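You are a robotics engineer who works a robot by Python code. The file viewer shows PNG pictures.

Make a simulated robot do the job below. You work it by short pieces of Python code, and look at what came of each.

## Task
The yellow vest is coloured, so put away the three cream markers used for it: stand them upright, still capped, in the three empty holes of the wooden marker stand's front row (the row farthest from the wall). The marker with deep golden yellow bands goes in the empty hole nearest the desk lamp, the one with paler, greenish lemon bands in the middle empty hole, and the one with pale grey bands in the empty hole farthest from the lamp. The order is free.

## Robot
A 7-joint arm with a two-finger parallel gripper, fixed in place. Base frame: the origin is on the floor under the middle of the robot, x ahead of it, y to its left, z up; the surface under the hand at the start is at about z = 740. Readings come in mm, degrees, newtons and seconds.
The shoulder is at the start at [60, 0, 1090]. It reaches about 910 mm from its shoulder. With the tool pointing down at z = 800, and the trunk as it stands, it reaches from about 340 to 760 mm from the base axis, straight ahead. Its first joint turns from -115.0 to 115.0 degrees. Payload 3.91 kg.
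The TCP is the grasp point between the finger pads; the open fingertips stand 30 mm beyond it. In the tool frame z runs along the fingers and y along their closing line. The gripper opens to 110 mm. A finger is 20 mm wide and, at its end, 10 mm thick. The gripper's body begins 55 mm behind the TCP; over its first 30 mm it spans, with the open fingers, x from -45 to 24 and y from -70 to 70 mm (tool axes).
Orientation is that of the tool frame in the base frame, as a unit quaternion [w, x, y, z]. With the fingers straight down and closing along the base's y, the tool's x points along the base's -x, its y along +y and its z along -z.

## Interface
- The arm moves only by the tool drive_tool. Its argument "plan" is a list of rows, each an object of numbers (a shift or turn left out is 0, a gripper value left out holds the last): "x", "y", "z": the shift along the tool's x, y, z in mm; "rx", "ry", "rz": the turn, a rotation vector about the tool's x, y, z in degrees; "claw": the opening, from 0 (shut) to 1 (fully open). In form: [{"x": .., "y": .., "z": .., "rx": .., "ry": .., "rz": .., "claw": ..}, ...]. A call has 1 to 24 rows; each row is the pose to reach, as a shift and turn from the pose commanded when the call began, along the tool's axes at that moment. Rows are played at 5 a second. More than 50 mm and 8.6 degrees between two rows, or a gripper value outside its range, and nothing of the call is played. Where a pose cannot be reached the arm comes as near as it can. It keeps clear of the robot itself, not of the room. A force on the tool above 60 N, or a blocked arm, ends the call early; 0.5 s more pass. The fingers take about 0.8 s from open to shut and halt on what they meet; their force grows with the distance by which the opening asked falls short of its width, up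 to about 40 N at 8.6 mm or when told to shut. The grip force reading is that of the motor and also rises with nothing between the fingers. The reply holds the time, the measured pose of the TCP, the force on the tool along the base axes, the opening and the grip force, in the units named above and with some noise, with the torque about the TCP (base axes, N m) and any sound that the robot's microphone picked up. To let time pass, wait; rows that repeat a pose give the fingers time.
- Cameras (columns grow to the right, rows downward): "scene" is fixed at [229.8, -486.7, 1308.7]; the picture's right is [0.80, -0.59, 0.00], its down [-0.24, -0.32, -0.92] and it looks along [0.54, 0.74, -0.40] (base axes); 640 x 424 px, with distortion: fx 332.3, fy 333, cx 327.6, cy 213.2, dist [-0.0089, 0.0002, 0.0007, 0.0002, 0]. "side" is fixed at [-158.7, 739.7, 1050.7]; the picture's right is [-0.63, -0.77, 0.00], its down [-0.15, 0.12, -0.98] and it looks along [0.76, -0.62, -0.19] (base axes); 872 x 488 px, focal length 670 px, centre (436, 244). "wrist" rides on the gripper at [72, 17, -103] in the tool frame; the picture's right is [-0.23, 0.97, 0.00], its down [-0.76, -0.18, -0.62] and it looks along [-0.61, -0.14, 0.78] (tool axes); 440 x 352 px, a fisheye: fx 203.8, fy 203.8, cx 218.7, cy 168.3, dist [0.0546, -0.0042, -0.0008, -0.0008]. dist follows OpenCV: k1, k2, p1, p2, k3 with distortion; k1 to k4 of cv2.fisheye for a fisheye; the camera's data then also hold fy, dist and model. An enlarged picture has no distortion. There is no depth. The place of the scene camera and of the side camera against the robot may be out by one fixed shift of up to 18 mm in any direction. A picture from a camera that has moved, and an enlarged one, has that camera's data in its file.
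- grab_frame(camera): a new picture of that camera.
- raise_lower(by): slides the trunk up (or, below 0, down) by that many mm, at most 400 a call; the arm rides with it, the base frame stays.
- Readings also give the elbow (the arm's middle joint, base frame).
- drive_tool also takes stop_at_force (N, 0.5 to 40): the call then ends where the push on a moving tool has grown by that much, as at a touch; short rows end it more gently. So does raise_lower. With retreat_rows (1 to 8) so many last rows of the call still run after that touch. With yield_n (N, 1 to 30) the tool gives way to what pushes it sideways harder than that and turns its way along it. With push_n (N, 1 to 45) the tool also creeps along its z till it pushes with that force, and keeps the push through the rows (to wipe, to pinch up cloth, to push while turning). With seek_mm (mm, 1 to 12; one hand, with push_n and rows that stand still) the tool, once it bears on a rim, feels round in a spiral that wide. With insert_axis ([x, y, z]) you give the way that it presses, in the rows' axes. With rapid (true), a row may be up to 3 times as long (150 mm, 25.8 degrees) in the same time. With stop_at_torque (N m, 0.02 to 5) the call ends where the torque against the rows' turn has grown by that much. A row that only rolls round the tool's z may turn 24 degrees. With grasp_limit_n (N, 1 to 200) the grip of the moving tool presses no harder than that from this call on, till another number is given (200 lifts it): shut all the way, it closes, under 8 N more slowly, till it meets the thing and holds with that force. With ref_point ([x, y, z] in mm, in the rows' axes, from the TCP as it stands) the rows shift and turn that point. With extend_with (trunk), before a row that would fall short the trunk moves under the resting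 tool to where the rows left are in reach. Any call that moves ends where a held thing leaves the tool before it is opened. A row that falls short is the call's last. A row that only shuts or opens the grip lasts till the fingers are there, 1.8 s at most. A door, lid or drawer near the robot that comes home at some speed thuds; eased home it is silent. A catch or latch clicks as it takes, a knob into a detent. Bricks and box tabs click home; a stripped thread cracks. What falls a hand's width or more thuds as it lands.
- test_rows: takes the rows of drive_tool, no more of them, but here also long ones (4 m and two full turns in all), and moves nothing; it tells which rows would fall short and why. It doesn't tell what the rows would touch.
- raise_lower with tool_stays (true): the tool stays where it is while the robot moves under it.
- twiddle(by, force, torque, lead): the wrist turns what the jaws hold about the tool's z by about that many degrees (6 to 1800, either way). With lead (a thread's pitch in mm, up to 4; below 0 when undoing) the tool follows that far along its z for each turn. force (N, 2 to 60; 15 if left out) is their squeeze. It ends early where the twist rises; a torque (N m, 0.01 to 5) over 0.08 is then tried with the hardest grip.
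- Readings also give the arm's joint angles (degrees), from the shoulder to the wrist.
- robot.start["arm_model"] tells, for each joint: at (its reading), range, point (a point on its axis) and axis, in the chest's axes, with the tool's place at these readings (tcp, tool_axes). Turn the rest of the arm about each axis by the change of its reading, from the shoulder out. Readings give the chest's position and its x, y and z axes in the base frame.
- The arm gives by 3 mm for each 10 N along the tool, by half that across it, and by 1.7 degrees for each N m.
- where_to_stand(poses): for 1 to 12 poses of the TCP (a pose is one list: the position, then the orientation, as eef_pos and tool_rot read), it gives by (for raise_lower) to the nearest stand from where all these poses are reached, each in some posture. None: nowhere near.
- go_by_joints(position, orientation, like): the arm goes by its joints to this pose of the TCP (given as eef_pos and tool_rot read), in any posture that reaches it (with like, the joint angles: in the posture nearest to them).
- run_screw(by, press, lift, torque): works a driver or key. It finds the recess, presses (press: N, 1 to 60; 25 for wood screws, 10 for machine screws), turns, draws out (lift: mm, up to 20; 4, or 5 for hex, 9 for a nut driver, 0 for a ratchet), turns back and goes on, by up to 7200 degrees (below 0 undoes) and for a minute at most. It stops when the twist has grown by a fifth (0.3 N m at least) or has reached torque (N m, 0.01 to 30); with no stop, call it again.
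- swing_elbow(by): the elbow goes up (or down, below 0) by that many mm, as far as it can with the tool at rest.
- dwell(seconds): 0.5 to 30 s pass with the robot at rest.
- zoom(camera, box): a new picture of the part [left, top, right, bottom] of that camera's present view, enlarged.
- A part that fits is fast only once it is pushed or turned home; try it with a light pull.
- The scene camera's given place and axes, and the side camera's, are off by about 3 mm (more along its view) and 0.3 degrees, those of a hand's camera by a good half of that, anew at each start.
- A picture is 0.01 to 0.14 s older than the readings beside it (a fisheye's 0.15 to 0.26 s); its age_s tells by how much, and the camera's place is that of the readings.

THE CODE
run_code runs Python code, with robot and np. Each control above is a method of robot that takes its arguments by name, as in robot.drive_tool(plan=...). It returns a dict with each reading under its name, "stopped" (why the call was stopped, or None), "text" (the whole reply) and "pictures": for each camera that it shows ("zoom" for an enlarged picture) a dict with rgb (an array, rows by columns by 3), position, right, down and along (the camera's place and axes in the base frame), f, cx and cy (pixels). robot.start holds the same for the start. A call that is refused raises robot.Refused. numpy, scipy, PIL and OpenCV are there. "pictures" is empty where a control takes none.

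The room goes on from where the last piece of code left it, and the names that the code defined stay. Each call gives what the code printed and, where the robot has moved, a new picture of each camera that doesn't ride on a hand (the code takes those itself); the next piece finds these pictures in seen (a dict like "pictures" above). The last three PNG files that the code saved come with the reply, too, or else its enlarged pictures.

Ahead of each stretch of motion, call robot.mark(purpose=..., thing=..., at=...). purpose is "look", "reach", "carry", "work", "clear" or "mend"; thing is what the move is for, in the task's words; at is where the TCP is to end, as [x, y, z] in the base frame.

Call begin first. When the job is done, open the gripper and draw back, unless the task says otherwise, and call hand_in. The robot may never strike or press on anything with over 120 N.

Request:
begin()

```text
The code runs in /workdir/runs/start0.
time_s: 0.0
eef_pos: [601.5, -251.5, 986.7]
tool_rot: [0.0, 0.001, 1.0, 0.0]
ft_force: [0.1, 0.8, 0.4]
ft_torque: [0.01, -0.02, -0.01]
finger_gap: 110.1
grip_force: 0.0
joint angles: [32.9, 48.5, 14.6, 74.1, -12.7, 59.0, -16.4]
elbow: [330.3, -163.8, 1321.2]
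trunk travel left (down, up): [-675.0, 315.0]
chest position: [0.2, -0.6, 1090.1]
chest axes: [[1.0, 0.0001, -0.0002], [-0.0001, 1.0, 0.0], [0.0002, 0.0, 1.0]]
at 0 s; pictures: scene, side
```

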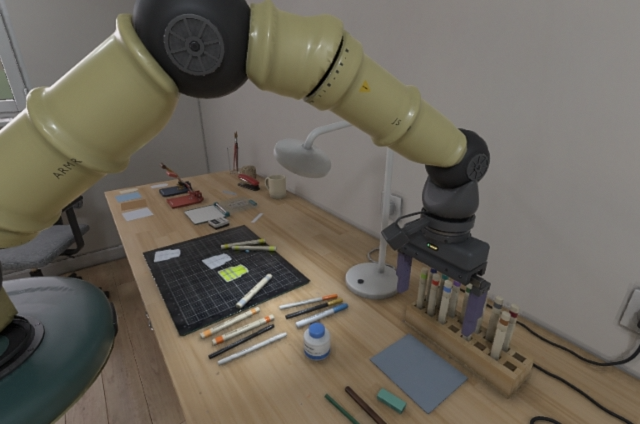

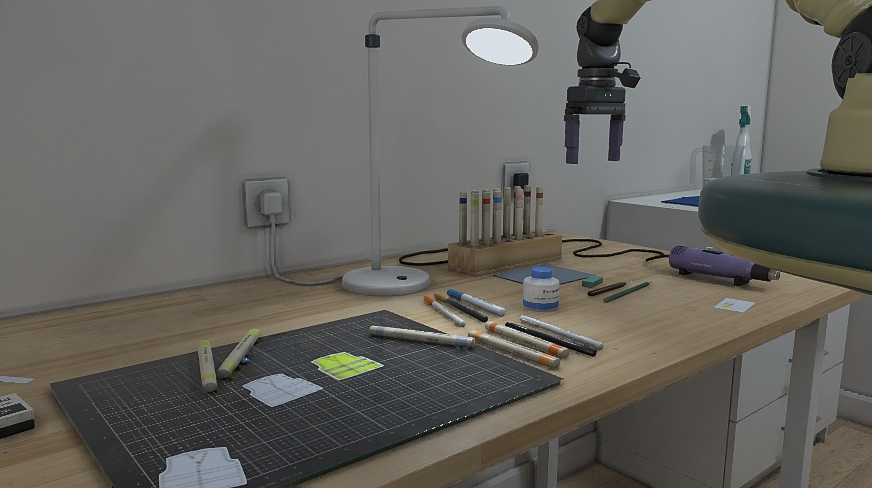

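```python
import json
from PIL import Image
print({k:(v if k not in('pictures','text') else None) for k,v in robot.start.items()})
for k,v in robot.start['pictures'].items():
    print(k,{a:b for a,b in v.items() if a!='rgb'})
def save(p,name): Image.fromarray(p['rgb']).save(name)
Z={}
def zm(cam,box,name):
    r=robot.zoom(camera=cam,box=box); p=r['pictures']['zoom']; Z[name]=p; save(p,name+'.png'); 
    print(name,p['rgb'].shape,{a:b for a,b in p.items() if a!='rgb'})
    return p
zm('scene',[180,210,370,380],'a')
zm('scene',[380,240,560,410],'b')
zm('side',[420,160,600,300],'c')
```

```text
{'stopped': None, 'text': None, 'time_s': 0.0, 'eef_pos': [601.5, -251.5, 986.7], 'tool_rot': [0.0, 0.001, 1.0, 0.0], 'ft_force': [0.1, 0.8, 0.4], 'ft_torque': [0.01, -0.02, -0.01], 'finger_gap': 110.1, 'grip_force': 0.0, 'joint angles': [32.9, 48.5, 14.6, 74.1, -12.7, 59.0, -16.4], 'elbow': [330.3, -163.8, 1321.2], 'trunk travel left (down, up)': [-675.0, 315.0], 'chest position': [0.2, -0.6, 1090.1], 'chest axes': [[1.0, 0.0001, -0.0002], [-0.0001, 1.0, 0.0], [0.0002, 0.0, 1.0]], 'pictures': None, 'arm_model': {'at': [32.86, 48.47, 14.65, 74.14, -12.74, 58.96, -16.4], 'range': [[-112.0, 112.0], [-18.0, 155.0], [-147.0, 147.0], [2.0, 147.0], [-164.0, 164.0], [-115.0, 115.0], [-172.0, 172.0]], 'point': [[59.8, 0.0, -99.8], [59.8, 0.0, 0.2], [133.0, -47.3, 77.5], [329.4, -162.9, 230.7], [427.1, -200.2, 210.7], [601.3, -251.4, 101.6], [601.3, -251.4, 31.6]], 'axis': [[0.0002, 0.0, -1.0], [0.5427, 0.84, 0.0001], [0.6286, -0.4062, 0.6632], [0.3842, 0.9036, 0.1894], [0.8222, -0.2416, -0.5153], [0.2821, 0.9594, 0.0004], [0.0004, 0.0003, -1.0]], 'slides': [False, False, False, False, False, False, False], 'tcp': [601.3, -251.3, -103.4], 'tool_axes': [[-1.0, -0.0003, -0.0004], [-0.0003, 1.0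, 0.0003], [0.0004, 0.0003, -1.0]]}}
scene {'position': array([ 229.8, -486.7, 1308.7]), 'right': array([ 0.8039, -0.5948,  0.    ]), 'down': array([-0.2388, -0.3228, -0.9158]), 'along': array([ 0.5447,  0.7363, -0.4015]), 'f': 332.3, 'cx': 327.6, 'cy': 213.2, 'fy': 333.0, 'dist': array([-0.0089,  0.0002,  0.0007,  0.0002,  0.    ]), 'model': 'radial', 'age_s': 0.066}
wrist {'position': array([ 528.7, -234.2, 1088.8]), 'right': array([2.265e-01, 9.740e-01, 4.000e-04]), 'down': array([ 0.7619, -0.1774,  0.6229]), 'along': array([ 0.6068, -0.1408, -0.7823]), 'f': 203.8, 'cx': 218.7, 'cy': 168.3, 'fy': 203.8, 'dist': array([ 0.0546, -0.0042, -0.0008, -0.0008]), 'model': 'fisheye', 'age_s': 0.182}
side {'position': array([-158.7,  739.7, 1050.7]), 'right': array([-0.6329, -0.7743,  0.    ]), 'down': array([-0.1481,  0.121 , -0.9815]), 'along': array([ 0.76  , -0.6212, -0.1913]), 'f': 670.4, 'cx': 436.0, 'cy': 244.0, 'age_s': 0.04}
a (422, 640, 3) {'position': array([ 229.8, -486.7, 1308.7]), 'right': array([ 0.8039, -0.5948,  0.    ]), 'down': array([-0.2388, -0.3228, -0.9158]), 'along': array([ 0.5447,  0.7363, -0.4015]), 'f': 824.9, 'cx': 451.1, 'cy': 8.0, 'age_s': 0.066}
b (422, 640, 3) {'position': array([ 229.8, -486.7, 1308.7]), 'right': array([ 0.8039, -0.5948,  0.    ]), 'down': array([-0.2388, -0.3228, -0.9158]), 'along': array([ 0.5447,  0.7363, -0.4015]), 'f': 822.4, 'cx': -34.4, 'cy': -66.3, 'age_s': 0.066}
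c (488, 872, 3) {'position': array([-158.7,  739.7, 1050.7]), 'right': array([-0.6329, -0.7743,  0.    ]), 'down': array([-0.1481,  0.121 , -0.9815]), 'along': array([ 0.76  , -0.6212, -0.1913]), 'f': 2336.8, 'cx': 178.1, 'cy': 292.8, 'age_s': 0.04}
at 0 s; pictures: a.png, b.png, c.png
```

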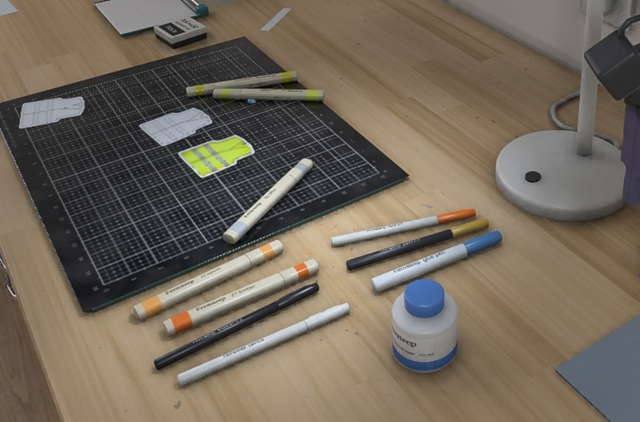

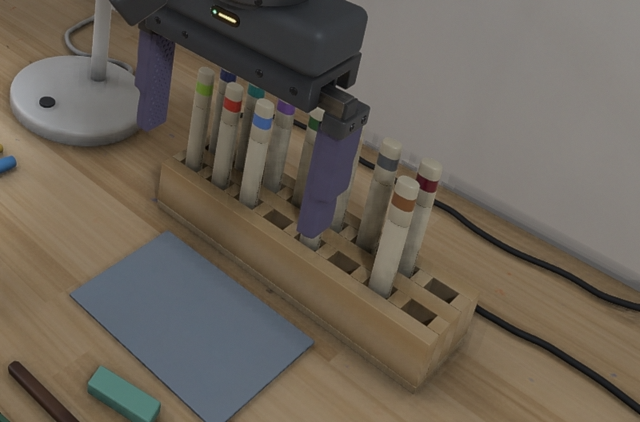

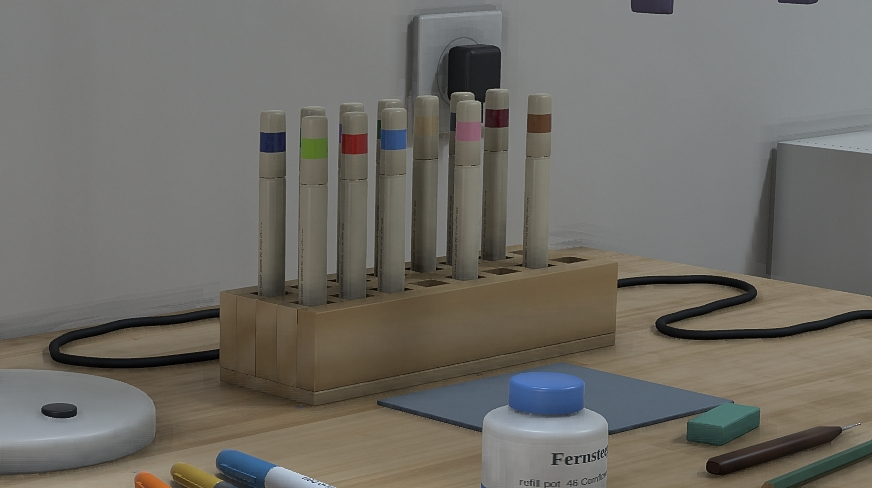

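```python
zm('scene',[210,222,290,275],'d')
zm('side',[170,305,300,405],'e')
zm('side',[350,295,510,375],'f')
```

```text
d (422, 640, 3) {'position': array([ 229.8, -486.7, 1308.7]), 'right': array([ 0.8039, -0.5948,  0.    ]), 'down': array([-0.2388, -0.3228, -0.9158]), 'along': array([ 0.5447,  0.7363, -0.4015]), 'f': 2651.2, 'cx': 939.9, 'cy': -69.9, 'age_s': 0.066}
e (488, 872, 3) {'position': array([-158.7,  739.7, 1050.7]), 'right': array([-0.6329, -0.7743,  0.    ]), 'down': array([-0.1481,  0.121 , -0.9815]), 'along': array([ 0.76  , -0.6212, -0.1913]), 'f': 3271.5, 'cx': 1416.9, 'cy': -297.7, 'age_s': 0.04}
f (488, 872, 3) {'position': array([-158.7,  739.7, 1050.7]), 'right': array([-0.6329, -0.7743,  0.    ]), 'down': array([-0.1481,  0.121 , -0.9815]), 'along': array([ 0.76  , -0.6212, -0.1913]), 'f': 3653.6, 'cx': 468.7, 'cy': -251.9, 'age_s': 0.04}
at 0 s; pictures: d.png, e.png, f.png
```

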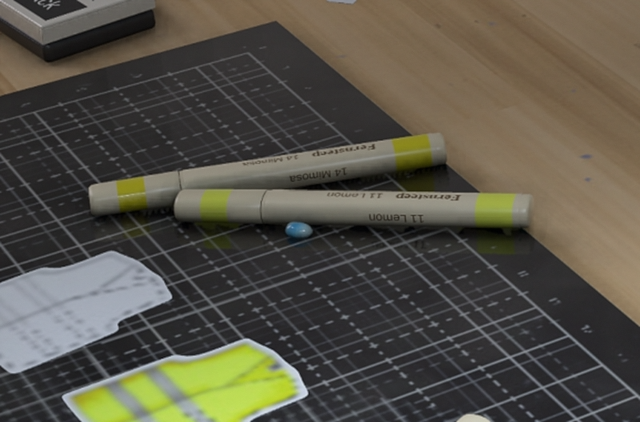

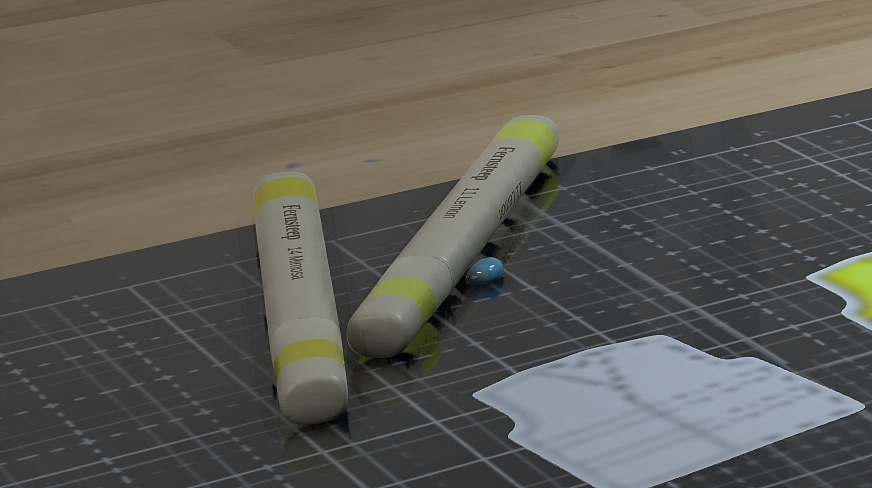

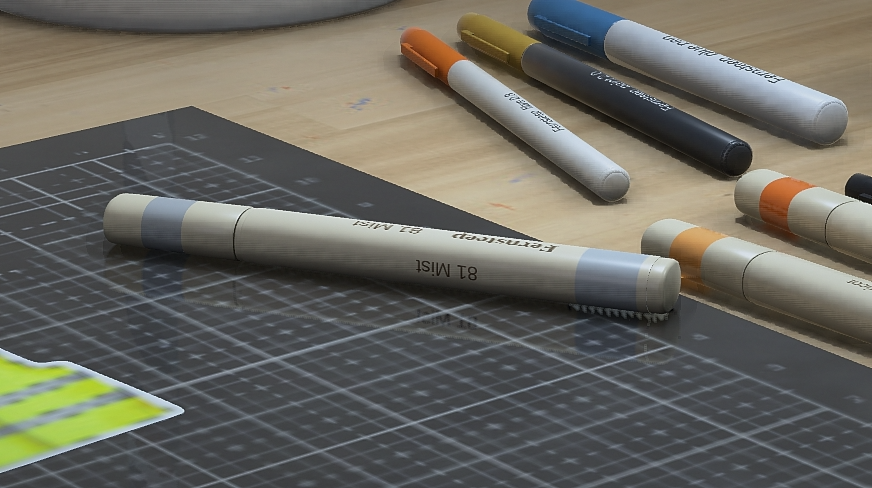

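```python
zm('scene',[215,262,295,315],'g')
r=robot.grab_frame(camera='wrist'); W0=r['pictures']['wrist']; Image.fromarray(W0['rgb']).resize((1320,1056),Image.LANCZOS).save('w0.png')
zm('wrist',[120,60,340,236],'h')
```

```text
g (422, 640, 3) {'position': array([ 229.8, -486.7, 1308.7]), 'right': array([ 0.8039, -0.5948,  0.    ]), 'down': array([-0.2388, -0.3228, -0.9158]), 'along': array([ 0.5447,  0.7363, -0.4015]), 'f': 2647.0, 'cx': 899.0, 'cy': -387.9, 'age_s': 0.066}
h (440, 440, 3) {'position': array([ 528.7, -234.2, 1088.8]), 'right': array([2.265e-01, 9.740e-01, 4.000e-04]), 'down': array([ 0.7619, -0.1774,  0.6229]), 'along': array([ 0.6068, -0.1408, -0.7823]), 'f': 339.2, 'cx': 192.6, 'cy': 265.2, 'age_s': 0.182}
at 0 s; pictures: g.png, w0.png, h.png
```

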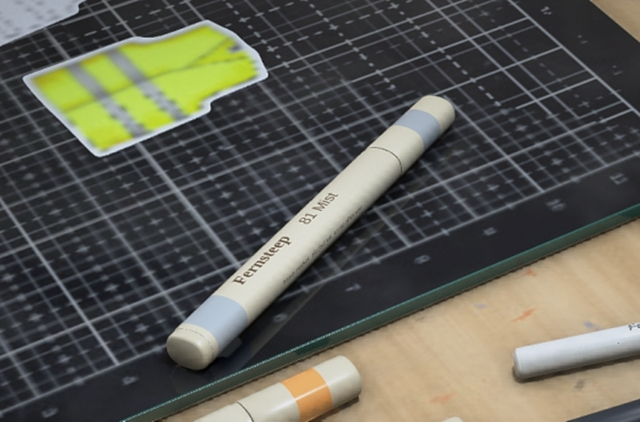

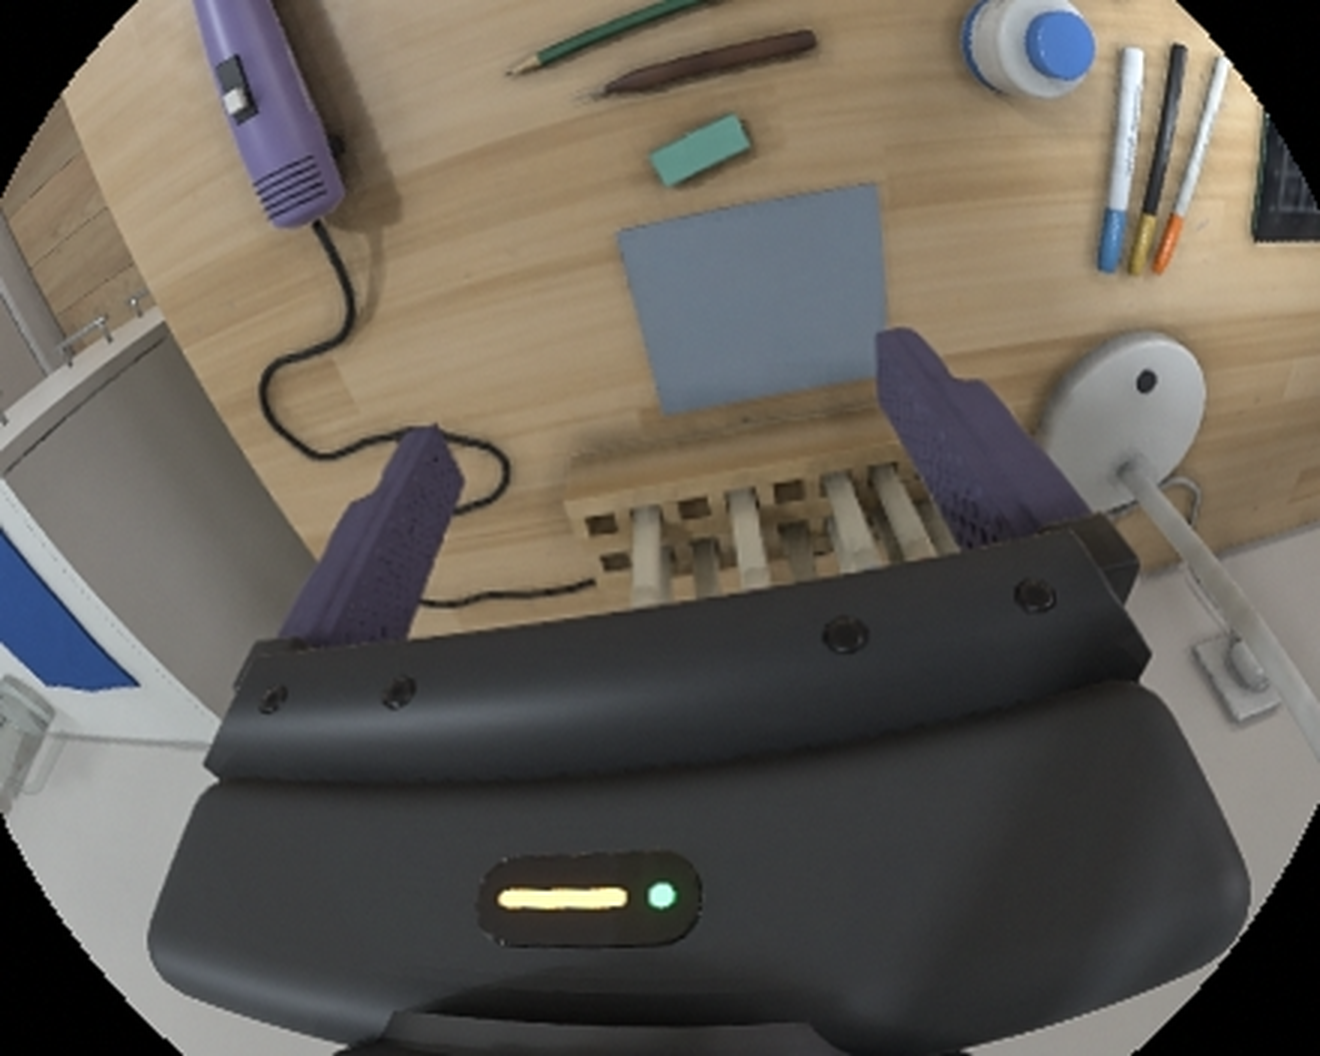

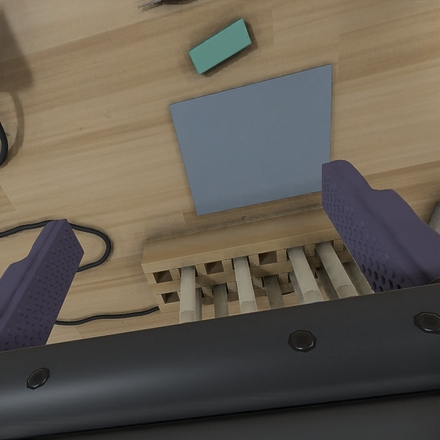

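```python
zm('scene',[440,315,546,385],'s1')
zm('side',[480,220,580,276],'s2')
p=zm('wrist',[180,125,320,205],'s3')
Image.fromarray(p['rgb']).resize((1320,1320*p['rgb'].shape[0]//p['rgb'].shape[1]),Image.BICUBIC).save('s3.png')
```

```text
s1 (422, 640, 3) {'position': array([ 229.8, -486.7, 1308.7]), 'right': array([ 0.8039, -0.5948,  0.    ]), 'down': array([-0.2388, -0.3228, -0.9158]), 'along': array([ 0.5447,  0.7363, -0.4015]), 'f': 1988.2, 'cx': -673.5, 'cy': -608.3, 'age_s': 0.066}
s2 (488, 872, 3) {'position': array([-158.7,  739.7, 1050.7]), 'right': array([-0.6329, -0.7743,  0.    ]), 'down': array([-0.1481,  0.121 , -0.9815]), 'along': array([ 0.76  , -0.6212, -0.1913]), 'f': 5841.9, 'cx': -383.1, 'cy': 209.1, 'age_s': 0.04}
s3 (440, 440, 3) {'position': array([ 528.7, -234.2, 1088.8]), 'right': array([2.265e-01, 9.740e-01, 4.000e-04]), 'down': array([ 0.7619, -0.1774,  0.6229]), 'along': array([ 0.6068, -0.1408, -0.7823]), 'f': 597.9, 'cx': 116.0, 'cy': 230.6, 'age_s': 0.182}
at 0 s; pictures: s1.png, s2.png, s3.png
```

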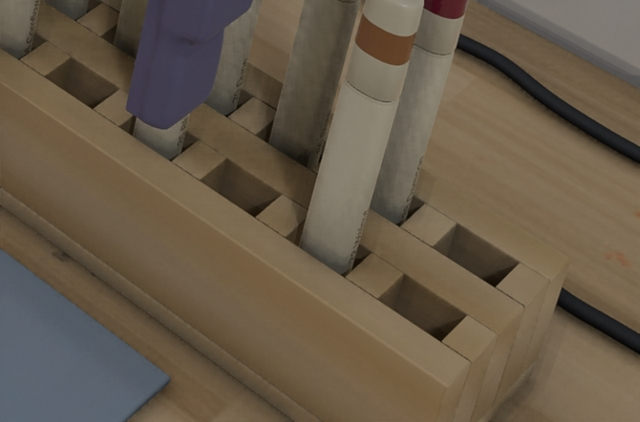

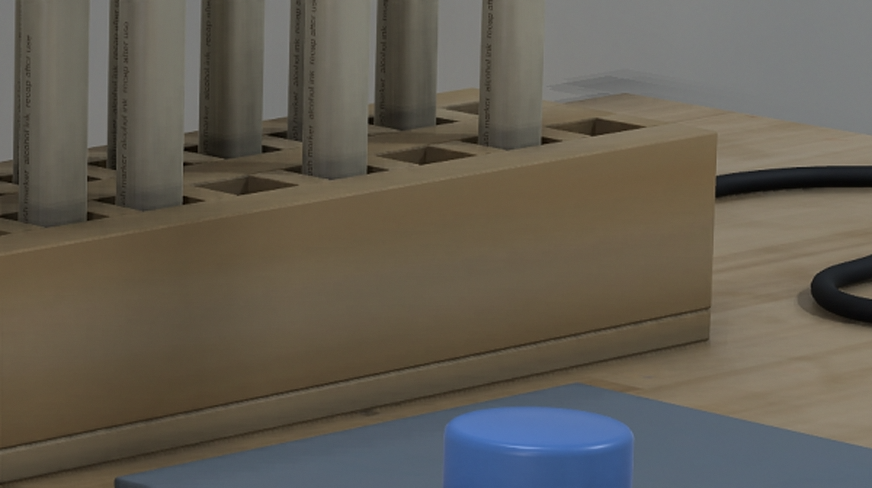

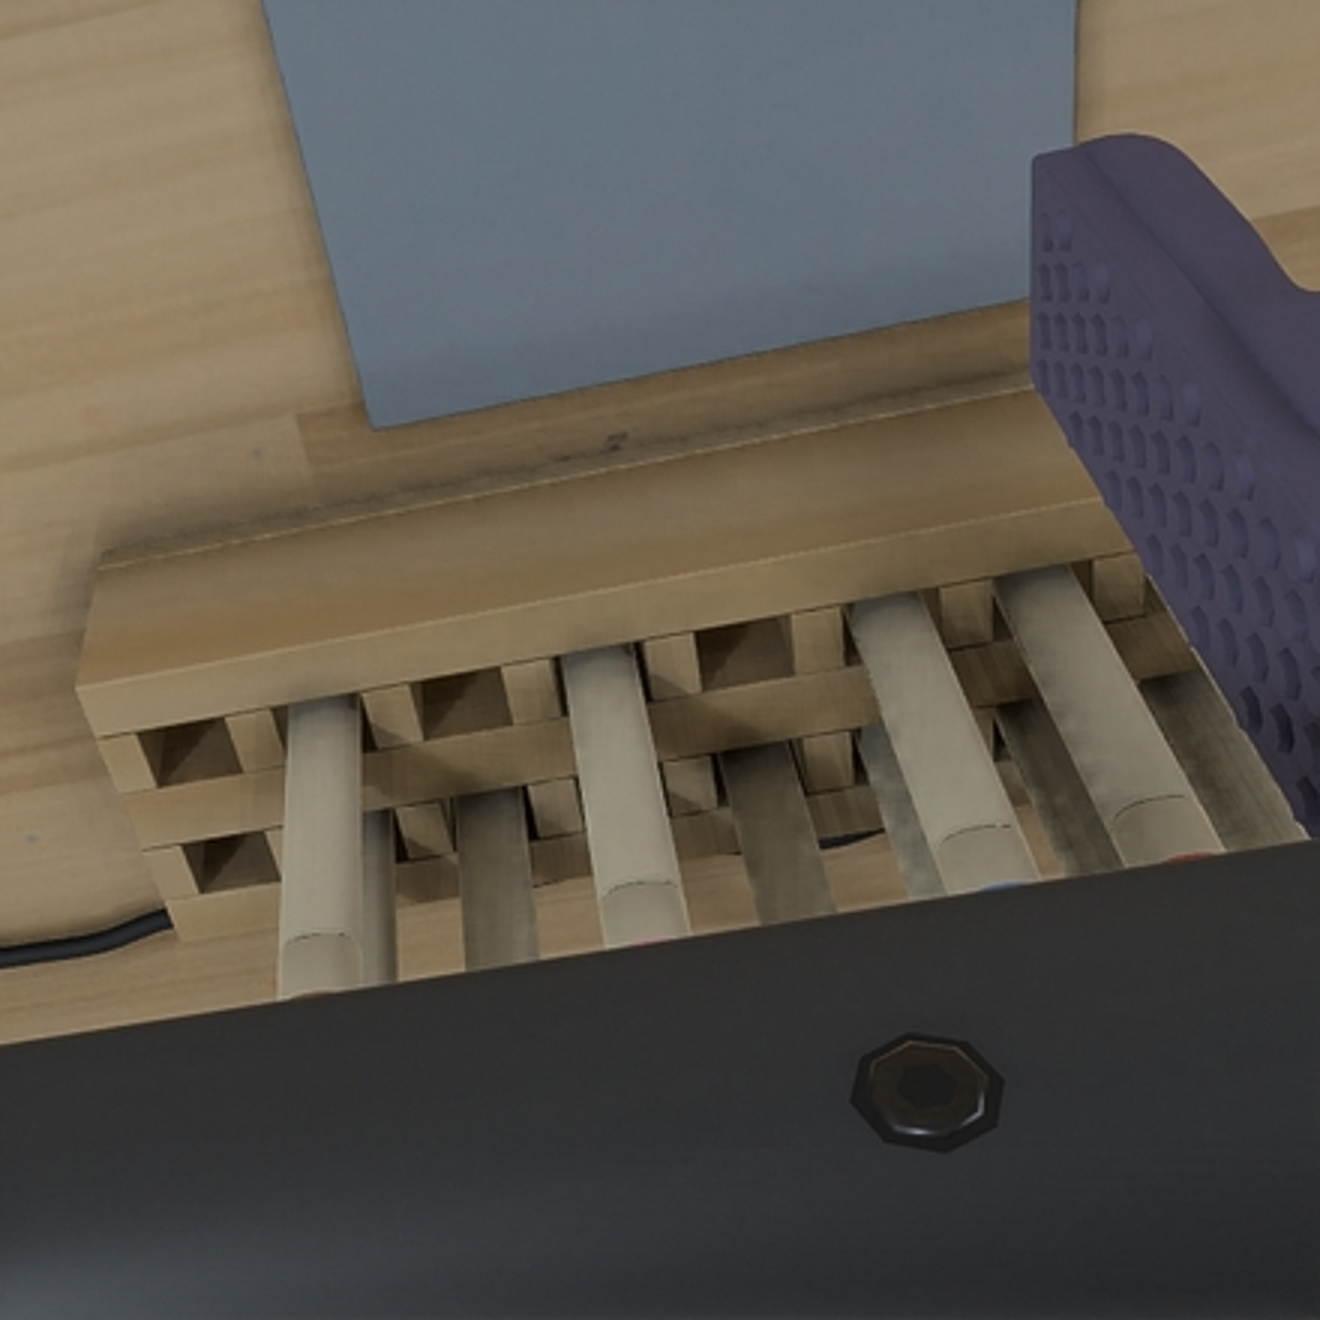

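```python
import cv2
from scipy.spatial.transform import Rotation as Rot
from scipy.optimize import least_squares
np.set_printoptions(precision=2,suppress=True,linewidth=150)
def ray(p,u,v,s=1):
    u=(u+.5)/s-.5; v=(v+.5)/s-.5
    x=(u-p['cx'])/p['f']; y=(v-p['cy'])/p.get('fy',p['f'])
    if 'dist' in p:
        K=np.array([[p['f'],0,p['cx']],[0,p['fy'],p['cy']],[0,0,1]])
        pt=np.array([[[u,v]]],float)
        x,y=(cv2.fisheye.undistortPoints(pt,K,np.array(p['dist'])) if p['model']=='fisheye' else cv2.undistortPoints(pt,K,np.array(p['dist']))).ravel()
    d=np.array(p['along'])+x*np.array(p['right'])+y*np.array(p['down'])
    return np.array(p['position'],float),d/np.linalg.norm(d)
def tri(*rs):
    A=np.zeros((3,3));b=np.zeros(3)
    for o,d in rs:
        M=np.eye(3)-np.outer(d,d);A+=M;b+=M@o
    X=np.linalg.solve(A,b)
    return X,np.array([np.linalg.norm(np.cross(X-o,d)) for o,d in rs])
def onz(r,z):
    o,d=r; return o+d*(z-o[2])/d[2]
def proj(p,X,s=1):
    q=np.asarray(X)-p['position']; z=q@p['along']
    u=p['f']*(q@p['right'])/z+p['cx']; v=p['f']*(q@p['down'])/z+p['cy']
    return np.array([(u+.5)*s-.5,(v+.5)*s-.5])
# corner order: front-far(from lamp), front-near, back-near, back-far
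Hw={8:[(137,732),(224,716),(243,772),(158,788)],6:[(410,683),(500,666),(513,724),(424,740)],4:[(693,631),(789,614),(794,673),(701,691)]}
Hs={8:[(441,341),(378,298),(404,274),(466,316)],6:[(255,217),(200,180),(227,157),(282,194)],4:[(93,109),(45,76),(72,56),(120,89)]}
Hd={8:[(646,127),(598,136),(552,127),(598,118)],6:[(477,155),(424,164),(378,155),(428,146)],4:[(299,185),(245,195),(195,186),(248,175)]}
for h in (4,6,8):
    for i in range(4):
        a=ray(Z['s3'],*Hw[h][i],3);b=ray(Z['s1'],*Hs[h][i]);c=ray(Z['s2'],*Hd[h][i])
        print(h,i,'sc+sd',*tri(b,c),'| w+sc',*tri(a,b),'| w+sd',*tri(a,c))
zm('side',[540,80,660,170],'t1')
zm('scene',[380,235,500,345],'t2')
```

```text
4 0 sc+sd [ 763.17 -215.68  799.9 ] [0.63 0.63] | w+sc [ 753.65 -217.34  804.9 ] [3.96 3.96] | w+sd [ 757.27 -213.76  798.71] [3.04 3.04]
4 1 sc+sd [ 762.2  -196.69  800.47] [1.18 1.18] | w+sc [ 752.09 -198.83  806.9 ] [3.91 3.91] | w+sd [ 756.54 -194.88  799.05] [2.5 2.5]
4 2 sc+sd [ 778.36 -196.56  800.41] [1.46 1.46] | w+sc [ 767.16 -199.01  807.42] [4.27 4.27] | w+sd [ 772.45 -194.91  798.62] [2.66 2.66]
4 3 sc+sd [ 779.42 -215.58  799.86] [0.6 0.6] | w+sc [ 769.83 -217.27  804.46] [4.06 4.06] | w+sd [ 773.52 -213.79  798.5 ] [3.18 3.18]
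6 0 sc+sd [ 763.43 -275.83  799.82] [0.64 0.64] | w+sc [ 757.78 -275.24  800.48] [4.32 4.32] | w+sd [ 756.46 -272.28  799.34] [2.69 2.69]
6 1 sc+sd [ 762.67 -256.58  800.26] [0.91 0.91] | w+sc [ 756.28 -256.32  802.1 ] [4.28 4.28] | w+sd [ 756.05 -253.5   799.48] [2.54 2.54]
6 2 sc+sd [ 778.14 -256.84  800.64] [1.51 1.51] | w+sc [ 772.17 -256.31  802.33] [4.52 4.52] | w+sd [ 771.41 -253.75  799.53] [2.17 2.17]
6 3 sc+sd [ 779.42 -275.97  799.87] [0.87 0.87] | w+sc [ 773.64 -275.44  800.59] [4.46 4.46] | w+sd [ 772.4  -272.61  799.1 ] [2.71 2.71]
8 0 sc+sd [ 763.72 -336.12  799.65] [0.7 0.7] | w+sc [ 759.77 -334.8   798.25] [4.62 4.62] | w+sd [ 755.61 -330.86  799.78] [2.46 2.46]
8 1 sc+sd [ 762.65 -316.96  800.23] [1.27 1.27] | w+sc [ 758.99 -315.39  799.26] [4.67 4.67] | w+sd [ 754.91 -312.06  799.99] [1.97 1.97]
8 2 sc+sd [ 777.79 -317.29  800.47] [1.5 1.5] | w+sc [ 775.26 -315.54  798.81] [4.55 4.55] | w+sd [ 770.27 -312.41  800.11] [1.6 1.6]
8 3 sc+sd [ 779.08 -336.16  799.76] [0.72 0.72] | w+sc [ 775.94 -334.91  797.95] [4.3 4.3] | w+sd [ 771.5  -331.28  799.76] [2.24 2.24]
t1 (488, 872, 3) {'position': array([-158.7,  739.7, 1050.7]), 'right': array([-0.63, -0.77,  0.  ]), 'down': array([-0.15,  0.12, -0.98]), 'along': array([ 0.76, -0.62, -0.19]), 'f': 3635.0, 'cx': -453.2, 'cy': 889.2, 'age_s': 0.04}
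t2 (422, 640, 3) {'position': array([ 229.8, -486.7, 1308.7]), 'right': array([ 0.8 , -0.59,  0.  ]), 'down': array([-0.24, -0.32, -0.92]), 'along': array([ 0.54,  0.74, -0.4 ]), 'f': 1275.4, 'cx': -112.6, 'cy': -83.6, 'age_s': 0.066}
at 0 s; pictures: t1.png, t2.png
```

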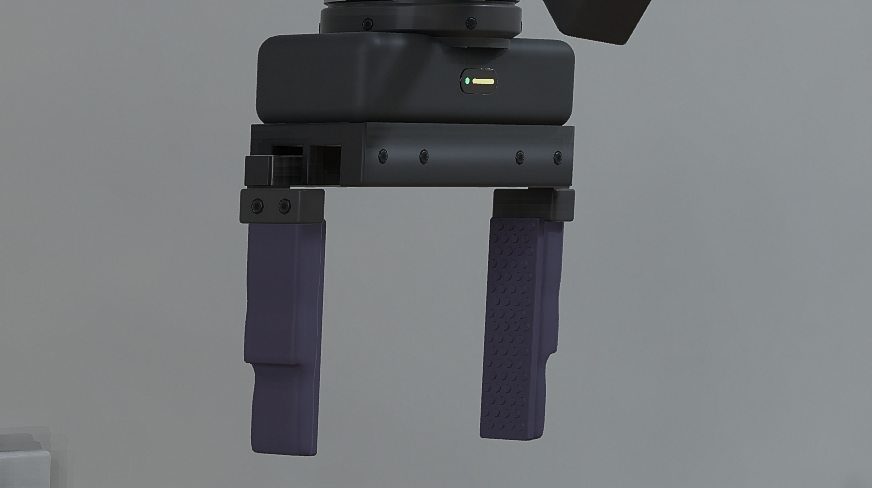

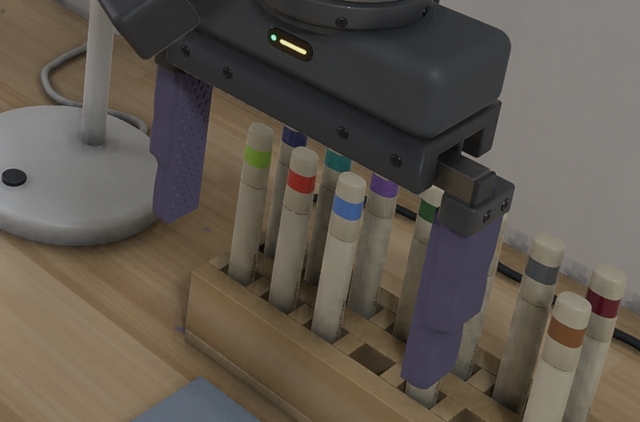

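```python
T=np.array([601.5,-251.5,986.7])
for dy in (55,-55):
    for dx in(-10,10):
        X=T+[dx,dy,-30]; print(dx,dy,proj(Z['t1'],X),proj(Z['t2'],X))
for a,b,c in zip([(383,157),(424,157),(520,157),(557,157),(467,80)],[(185,51),(228,73),(343,132),(396,160),(274,37)],[(1034,595),(846,635),(399,692),(273,698),(662,895)]):
    X,e=tri(ray(Z['t1'],*a),ray(Z['t2'],*b)); 
    w=ray(W0,*c,3)
    print(X-T,e, 'wrist ray at x=-24..',[w[0]+w[1]*(T[0]+k-w[0][0])/w[1][0]-T for k in(-18,-24)])
print(tri(ray(Z['t1'],317,454),ray(Z['t2'],168,222))[0]-T)
print(tri(ray(Z['t1'],529,440),ray(Z['t2'],402,374))[0]-T)
```

```text
-10 55 [324.01 478.61] [160.4 245.2]
10 55 [275.21 474.79] [191.54 228.01]
-10 -55 [531.19 462.19] [384.5  397.88]
10 -55 [482.54 458.78] [415.81 374.36]
[-19.63  45.35  72.49] [1.29 1.29] wrist ray at x=-24.. [array([-18.  ,  48.58,  60.25]), array([-24.  ,  45.15,  64.83])]
[-19.4   24.31  72.54] [1.27 1.27] wrist ray at x=-24.. [array([-18.  ,  25.93,  60.36]), array([-24.  ,  24.99,  64.93])]
[-19.22 -26.31  72.76] [1.31 1.31] wrist ray at x=-24.. [array([-18.  , -29.52,  60.17]), array([-24.  , -24.39,  64.76])]
[-18.95 -47.03  72.66] [1.11 1.11] wrist ray at x=-24.. [array([-18.  , -52.6 ,  59.87]), array([-24.  , -44.94,  64.5 ])]
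[-20.69   5.6   96.88] [1.26 1.26] wrist ray at x=-24.. [array([-18.  ,   5.  ,  86.27]), array([-24.  ,   6.35,  88.  ])]
[ -6.15  55.47 -21.32]
[ -5.49 -57.45 -21.54]
at 0 s; pictures: none, as the robot has not moved
```

```python
zm('side',[330,0,560,129],'l1')
zm('scene',[260,105,420,211],'l2')
zm('side',[320,240,460,318],'l3')
```

```text
l1 (488, 872, 3) {'position': array([-158.7,  739.7, 1050.7]), 'right': array([-0.63, -0.77,  0.  ]), 'down': array([-0.15,  0.12, -0.98]), 'along': array([ 0.76, -0.62, -0.19]), 'f': 2536.0, 'cx': 402.0, 'cy': 923.0, 'age_s': 0.04}
l2 (422, 640, 3) {'position': array([ 229.8, -486.7, 1308.7]), 'right': array([ 0.8 , -0.59,  0.  ]), 'down': array([-0.24, -0.32, -0.92]), 'along': array([ 0.54,  0.74, -0.4 ]), 'f': 1323.5, 'cx': 270.5, 'cy': 430.9, 'age_s': 0.066}
l3 (488, 872, 3) {'position': array([-158.7,  739.7, 1050.7]), 'right': array([-0.63, -0.77,  0.  ]), 'down': array([-0.15,  0.12, -0.98]), 'along': array([ 0.76, -0.62, -0.19]), 'f': 4175.5, 'cx': 722.5, 'cy': 26.0, 'age_s': 0.04}
at 0 s; pictures: l1.png, l2.png, l3.png
```

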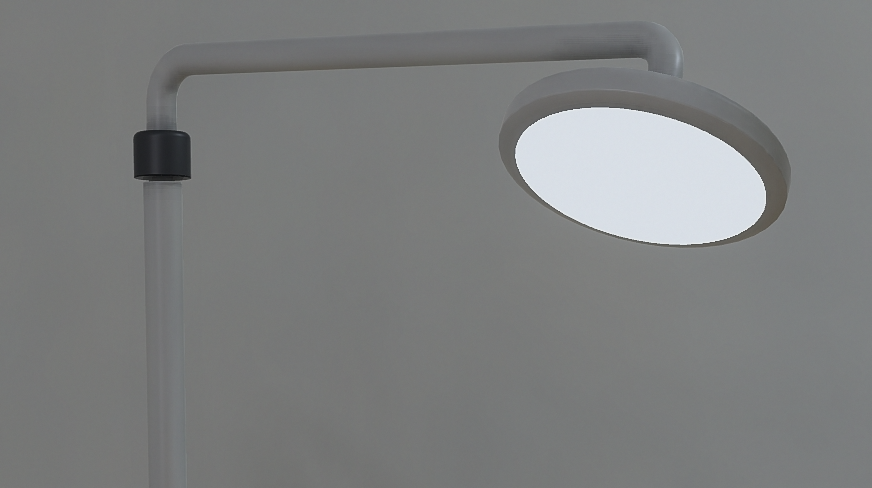

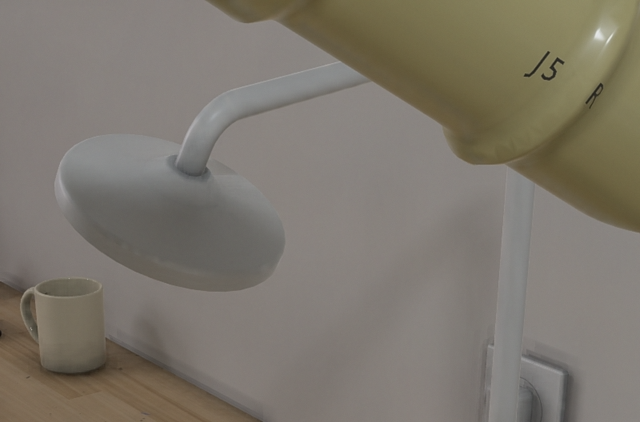

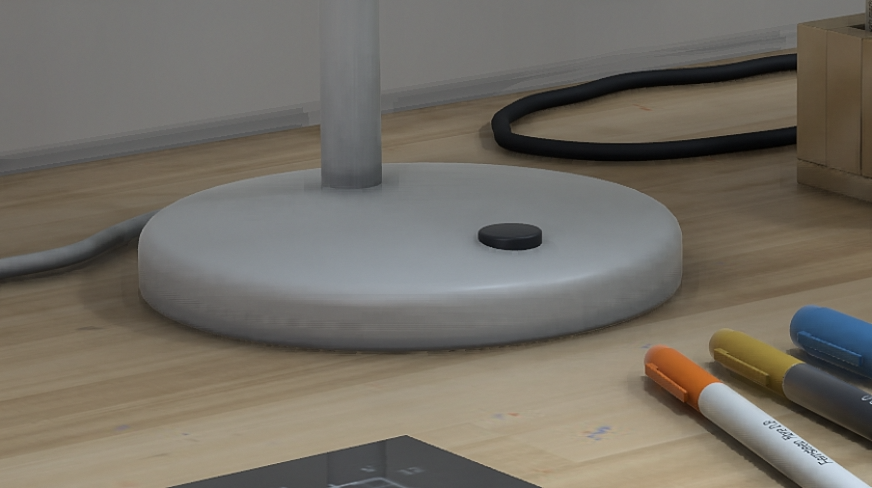

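```python
SH=np.array([4.7,-1,8.2])
def t2(n1,a,n2,b,lab=''):
    X,e=tri(ray(Z[n1],*a),ray(Z[n2],*b)); print(lab,X-SH,e); return X-SH
t2('l1',(645,160),'l2',(170,212),'lamp head centre')
t2('l1',(665,78),'l2',(192,168),'neck')
t2('l1',(660,38),'l2',(222,103),'bend')
t2('l3',(351,183),'t2',(93,140),'post base')
t2('l3',(510,231),'t2',(14,175),'button')
print(onz(ray(Z['l1'],165,60),1170))
t2('l3',(407,436),'a',(410,176),'mat corner')
t2('e',(485,271),'d',(299,230),'bead')
m1=t2('e',(312,398),'d',(91,199),'mimosa cap')
m2=t2('e',(283,186),'d',(443,149),'mimosa tail')
l1=t2('e',(378,335),'d',(177,206),'lemon cap')
l2=t2('e',(533,133),'d',(531,211),'lemon tail')
g1=t2('f',(110,219),'g',(439,108),'mist cap')
g2=t2('f',(668,288),'g',(186,352),'mist tail')
for a,b in((m1,m2),(l1,l2),(g1,g2)):
    d=a-b;print(np.linalg.norm(d),np.degrees(np.arctan2(d[1],d[0])))
t2('c',(539,96),'b',(407,184),'brown top')
t2('c',(394,109),'b',(265,104),'blue top')
t2('c',(314,117),'b',(206,72),'green top')
t2('s2',(709,339),'b',(416,392),'stand bottom corner')
t2('c',(547,380),'a',(424,293),'bottle top')
t2('s2',(580,384),'s1',(170,378),'card corner')
print(onz(ray(Z['s3'],373,429,3),741))
```

```text
lamp head centre [ 552.49   36.7  1143.28] [0.73 0.73]
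neck [ 555.8    22.41 1170.49] [3.39 3.39]
bend [ 568.34   14.53 1193.36] [2.85 2.85]
post base [828.18  71.08 763.89] [0.52 0.52]
button [749.59  71.49 764.77] [0.86 0.86]
[ 568.24  246.45 1170.  ]
mat corner [654.17 173.36 746.5 ] [0.5 0.5]
bead [577.29 433.45 749.76] [0.38 0.38]
mimosa cap [515.13 500.39 754.82] [0.37 0.37]
mimosa tail [653.87 454.55 754.77] [0.57 0.57]
lemon cap [542.06 474.54 754.36] [0.23 0.23]
lemon tail [658.15 383.91 753.99] [0.38 0.38]
mist cap [568.84 258.07 753.1 ] [0.38 0.38]
mist tail [442.43 185.12 753.19] [0.3 0.3]
146.11241413601385 161.71338105066022
147.279535070534 142.02116424372414
145.9464764047531 29.98820249729121
brown top [ 766.74 -294.57  892.72] [0.01 0.01]
blue top [ 766.36 -174.59  894.04] [0.32 0.32]
green top [ 766.08 -113.99  893.96] [0.15 0.15]
stand bottom corner [ 746.19 -344.9   740.38] [1.72 1.72]
bottle top [527.3  -38.75 802.22] [0.25 0.25]
card corner [ 724.76 -274.89  742.19] [0.73 0.73]
[ 726.81 -274.67  741.  ]
at 0 s; pictures: none, as the robot has not moved
```

```python
AM=robot.start['arm_model']
q0=np.array(AM['at']);PT=np.array(AM['point']);AX=np.array(AM['axis']);AX/=np.linalg.norm(AX,axis=1)[:,None]
RG=np.array(AM['range']);TC=np.array(AM['tcp']);TA=np.array(AM['tool_axes']).T
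def fk(q,chest=(0.2,-0.6,1090.1)):
    R=np.eye(3);t=np.array(chest,float);ps=[];axs=[]
    for i in range(7):
        ps.append(R@PT[i]+t);axs.append(R@AX[i])
        Ri=Rot.from_rotvec(AX[i]*np.radians(q[i]-q0[i])).as_matrix()
        t=t+R@(PT[i]-Ri@PT[i]);R=R@Ri
    return R@TC+t,R@TA,np.array(ps),np.array(axs)
def ik(q,P,R,chest=(0.2,-0.6,1090.1),W=np.ones(7)):
    q=np.array(q,float)
    for it in range(60):
        p,Rr,ps,axs=fk(q,chest)
        e=np.r_[(P-p)/300,Rot.from_matrix(R@Rr.T).as_rotvec()]
        if np.linalg.norm(e)<1e-4:break
        J=np.vstack([np.cross(axs,p-ps).T/300,axs.T])*W
        dq=W*(J.T@np.linalg.solve(J@J.T+1e-4*np.eye(6),e))
        dq*=min(1,0.1/np.abs(dq).max())
        q=np.clip(q+np.degrees(dq),RG[:,0],RG[:,1])
    return q,np.linalg.norm(e)
R0=np.diag([-1.,1,-1])
def ori(yaw,pitch): return Rot.from_euler('ZY',[yaw,pitch],degrees=True).as_matrix()@R0
def q2R(q): return Rot.from_quat([q[1],q[2],q[3],q[0]]).as_matrix()
def R2q(R): x,y,z,w=Rot.from_matrix(R).as_quat(); return [w,x,y,z]
LAMP=np.array([552,37,1143.])
lp=[LAMP+58*np.array([np.cos(a),np.sin(a),0])+[0,0,dz] for a in np.linspace(0,6.28,24) for dz in(-30,0,30)]
lp+=list(np.linspace([560,15,1197],[828,71,1197],15))+list(np.linspace([828,71,760],[828,71,1197],15))
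lp=np.array(lp)
def segd(P,a,b,ra,rb):
    t=np.clip((P-a)@(b-a)/((b-a)@(b-a)),0,1);return (np.linalg.norm(P-a-t[:,None]*(b-a),axis=1)-(ra+t*(rb-ra))).min()
def clear(q,chest=(0.2,-0.6,1090.1)):
    p,R,ps,_=fk(q,chest)
    cam=p+R@[72,17,-103]
    return min(segd(lp,ps[1],ps[3],70,75),segd(lp,ps[3],ps[5],72,48),segd(lp,ps[5],p-R[:,2]*70,50,75),np.linalg.norm(lp-cam,axis=1).min()-40)
def rows(P0,Rr0,path):
    out=[];prev=np.zeros(3)
    for P,R,c in path:
        d=Rr0.T@(P-P0);rv=Rot.from_matrix(Rr0.T@R).as_rotvec(degrees=True)
        n=np.linalg.norm(rv)
        if n>1e-6:
            alt=rv*(n-360)/n
            if np.linalg.norm(alt-prev)<np.linalg.norm(rv-prev): rv=alt
        prev=rv
        r=dict(zip(['x','y','z','rx','ry','rz'],[round(float(v),3) for v in np.r_[d,rv]]))
        if c is not None:r['claw']=round(float(c),4)
        out.append(r)
    return out
def sim(q,path,chest=(0.2,-0.6,1090.1),every=1):
    for i,(P,R,c) in enumerate(path):
        q,e=ik(q,P,R,chest)
        if i%every==0 or i==len(path)-1: print(i,P.round(),q.round(),'err %.3f clear %.0f'%(e,clear(q,chest)),'wrist',fk(q,chest)[2][5].round())
    return q
# table front edge, robot chest
S=robot.start['pictures']
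for uv in[(104,192),(150,320),(183,420)]: print(onz(ray(S['scene'],*uv),748)-SH)
print(clear(q0))
r=robot.test_rows(plan=rows(T,R0,[(np.array([400,-100,950.]),ori(10,10),None),(np.array([400,100,950.]),ori(20,20),None),(np.array([520,230,790.]),ori(30,30),None)]))
print(r)
```

```text
[ 252.33 1411.08  739.8 ]
[254.78 280.92 739.8 ]
[250.7  -27.21 739.8 ]
157.59385728231933
{'stopped': None, 'text': 'every row is in reach', 'every row is in reach': '', 'pictures': {}}
at 0 s; pictures: scene, side
```

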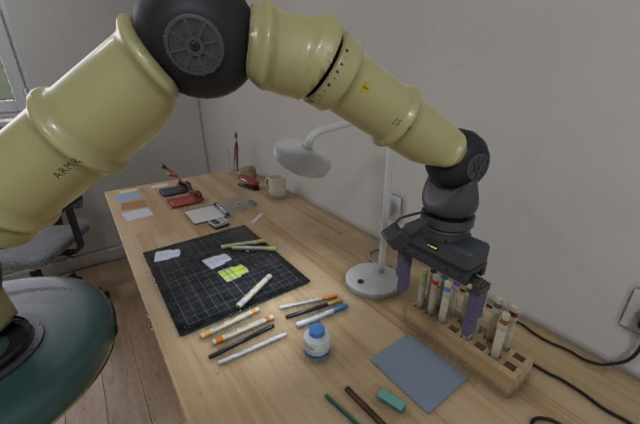

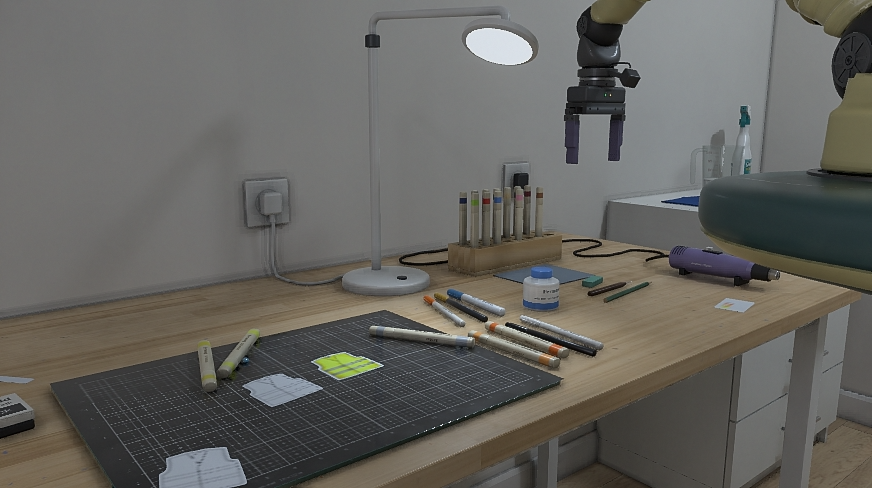

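```python
from scipy.interpolate import PchipInterpolator, CubicSpline
def wr(P,yaw,pitch): return np.array(P,float)-205*ori(yaw,pitch)[:,2]
def wp_tcp(P,yaw,pitch): return np.r_[wr(P,yaw,pitch),yaw,pitch]
def mkpath(wps,claw=None,step=42,ang=7.6,ease=True):
    wps=np.array(wps,float)
    d=np.sqrt(((np.diff(wps[:,:3],axis=0)/step)**2).sum(1)+((np.diff(wps[:,3:],axis=0)/ang)**2).sum(1))
    s=np.r_[0,np.cumsum(d)]
    f=PchipInterpolator(s,wps)
    ss=np.linspace(0,s[-1],600);V=f(ss)
    Rs=[ori(*v[3:]) for v in V];Ps=np.array([v[:3]+205*R[:,2] for v,R in zip(V,Rs)])
    c=[0]
    for i in range(1,600):
        c.append(c[-1]+max(np.linalg.norm(Ps[i]-Ps[i-1])/step,np.linalg.norm(V[i,:3]-V[i-1,:3])/(step*1.2),np.degrees(Rot.from_matrix(Rs[i]@Rs[i-1].T).magnitude())/ang))
    c=np.array(c)
    n=int(np.ceil(c[-1]+(1 if ease else 0)))
    w=np.ones(n)
    if ease and n>=4: w[0]=.55;w[-1]=.45
    u=np.cumsum(w)/w.sum()*c[-1]
    out=[]
    for k,x in enumerate(u):
        v=f(np.interp(x,c,ss));R=ori(*v[3:])
        cl=None if claw is None else claw[0]+(claw[1]-claw[0])*min(1,(k+1)/max(1,n-3))
        out.append((v[:3]+205*R[:,2],R,cl))
    return out
A=30
def grasp_tcp(tail,cap,s,a,ztip):
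    c=(cap-tail)*[1,1,0];c/=np.linalg.norm(c);yaw=np.degrees(np.arctan2(c[1],c[0]))
    tip=tail+c*s;tip[2]=ztip
    return tip-30*ori(yaw,a)[:,2],yaw
Gm,ym=grasp_tcp(g2,g1,80,A,752.5)
pre=Gm-70*ori(ym,A)[:,2]
p1=mkpath([wp_tcp(T,0,0),[440,-150,1130,0,0],[400,20,1100,8,3],[440,190,1070,20,15],wp_tcp(pre,ym,A)],claw=(1,.35))
qa=sim(q0,p1)
print('carry')
PL=np.array([766-26-45,-325,746+80+15+70.])
p2=mkpath([wp_tcp(Gm,ym,A),wp_tcp(Gm+[-20,-10,70],ym,A-5),[440,170,1050,15,-5],[395,0,1050,3,-30],[420,-180,1035,0,-50],wp_tcp(PL,0,A-90)])
qb=sim(qa,p2)
```

```text
0 [ 581. -246.  980.] [ 34.  46.  15.  81. -13.  55. -16.] err 0.000 clear 157 wrist [ 581. -246. 1185.]
1 [ 544. -232.  967.] [ 35.  42.  14.  92. -13.  48. -15.] err 0.000 clear 150 wrist [ 544. -232. 1172.]
2 [ 508. -214.  954.] [ 35.  39.  14. 102. -13.  41. -14.] err 0.000 clear 139 wrist [ 508. -214. 1159.]
3 [ 476. -192.  942.] [ 35.  36.  13. 111. -14.  34. -12.] err 0.000 clear 127 wrist [ 476. -192. 1147.]
4 [ 448. -163.  930.] [ 32.  34.  12. 119. -15.  28.  -9.] err 0.000 clear 114 wrist [ 448. -163. 1135.]
5 [ 430. -128.  919.] [ 28.  33.  11. 126. -16.  23.  -4.] err 0.000 clear 95 wrist [ 430. -128. 1124.]
6 [415. -89. 912.] [ 22.  32.  10. 130. -16.  19.  -0.] err 0.000 clear 76 wrist [ 417.  -89. 1117.]
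7 [403. -50. 906.] [ 15.  32.   8. 134. -16.  17.   4.] err 0.000 clear 61 wrist [ 408.  -50. 1111.]
8 [394. -10. 900.] [  8.  32.   8. 136. -16.  15.   8.] err 0.000 clear 50 wrist [ 402.   -9. 1105.]
9 [388.  31. 893.] [  0.  33.   7. 136. -16.  15.  12.] err 0.000 clear 45 wrist [ 400.   33. 1098.]
10 [385.  72. 887.] [ -6.  35.   8. 133. -15.  18.  15.] err 0.000 clear 47 wrist [ 405.   76. 1091.]
11 [384. 113. 882.] [-11.  37.  10. 129. -13.  23.  17.] err 0.000 clear 58 wrist [ 414.  121. 1084.]
12 [386. 153. 876.] [-15.  41.  12. 123. -12.  30.  18.] err 0.000 clear 71 wrist [ 430.  167. 1076.]
13 [397. 187. 868.] [-18.  45.  14. 115. -12.  39.  18.] err 0.000 clear 77 wrist [ 453.  209. 1064.]
14 [424. 212. 861.] [-19.  51.  14. 104. -12.  48.  16.] err 0.000 clear 73 wrist [ 489.  242. 1052.]
15 [458. 230. 854.] [-20.  56.  15.  92. -12.  58.  13.] err 0.000 clear 64 wrist [ 531.  266. 1042.]
16 [496. 241. 848.] [-21.  62.  15.  78. -13.  68.  10.] err 0.000 clear 53 wrist [ 577.  284. 1031.]
17 [537. 248. 842.] [-21.  70.  14.  62. -13.  79.   6.] err 0.000 clear 47 wrist [ 623.  297. 1021.]
18 [555. 250. 839.] [-22.  74.  14.  53. -14.  85.   4.] err 0.000 clear 45 wrist [ 644.  301. 1017.]
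carry
0 [520. 231. 800.] [-20.  71.  14.  68. -15.  72.   6.] err 0.000 clear 40 wrist [607. 281. 979.]
1 [511. 226. 839.] [-19.  64.  14.  76. -14.  69.   7.] err 0.000 clear 41 wrist [ 591.  272. 1021.]
2 [492. 218. 848.] [-18.  58.  14.  88. -15.  57.  10.] err 0.000 clear 46 wrist [ 555.  253. 1040.]
3 [475. 212. 846.] [-18.  53.  13.  98. -15.  45.  14.] err 0.000 clear 53 wrist [ 520.  234. 1045.]
4 [463. 205. 845.] [-18.  50.  12. 107. -15.  33.  18.] err 0.000 clear 61 wrist [ 489.  216. 1048.]
5 [456. 194. 844.] [-20.  47.   8. 114. -16.  22.  22.] err 0.000 clear 68 wrist [ 462.  196. 1049.]
6 [457. 176. 846.] [-22.  45.   3. 120. -17.  11.  25.] err 0.000 clear 70 wrist [ 441.  171. 1050.]
7 [463. 146. 849.] [-23.  43.  -3. 126. -17.   0.  27.] err 0.000 clear 64 wrist [ 425.  138. 1050.]
8 [471. 107. 854.] [-23.  42.  -8. 131. -17. -10.  26.] err 0.000 clear 58 wrist [ 411.   98. 1050.]
9 [479.  68. 860.] [-20.  42. -12. 134. -18. -19.  25.] err 0.000 clear 56 wrist [ 401.   60. 1050.]
10 [489.  30. 867.] [-16.  42. -15. 136. -19. -26.  23.] err 0.000 clear 57 wrist [ 396.   24. 1050.]
11 [502.  -7. 875.] [-12.  42. -16. 136. -22. -31.  22.] err 0.000 clear 61 wrist [ 395.  -12. 1050.]
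12 [517. -43. 882.] [ -7.  43. -18. 135. -25. -36.  21.] err 0.000 clear 68 wrist [ 397.  -47. 1048.]
13 [533. -80. 889.] [ -2.  44. -18. 133. -28. -40.  21.] err 0.000 clear 75 wrist [ 401.  -82. 1046.]
14 [ 549. -116.  894.] [  3.  45. -19. 130. -32. -44.  21.] err 0.000 clear 86 wrist [ 407. -117. 1042.]
15 [ 565. -152.  900.] [  8.  46. -19. 126. -35. -46.  22.] err 0.000 clear 99 wrist [ 414. -153. 1038.]
16 [ 581. -189.  904.] [ 13.  48. -19. 122. -39. -48.  23.] err 0.000 clear 115 wrist [ 422. -189. 1034.]
17 [ 602. -223.  908.] [ 17.  50. -18. 115. -43. -49.  26.] err 0.000 clear 128 wrist [ 437. -223. 1030.]
18 [ 627. -254.  910.] [ 20.  53. -17. 108. -47. -48.  30.] err 0.000 clear 137 wrist [ 457. -254. 1025.]
19 [ 654. -284.  911.] [ 23.  56. -16. 100. -50. -47.  34.] err 0.000 clear 144 wrist [ 480. -284. 1021.]
20 [ 682. -312.  911.] [ 25.  59. -16.  90. -54. -45.  39.] err 0.000 clear 148 wrist [ 506. -312. 1016.]
21 [ 695. -325.  911.] [ 26.  61. -15.  86. -56. -44.  42.] err 0.000 clear 148 wrist [ 517. -325. 1014.]
at 0 s; pictures: none, as the robot has not moved
```

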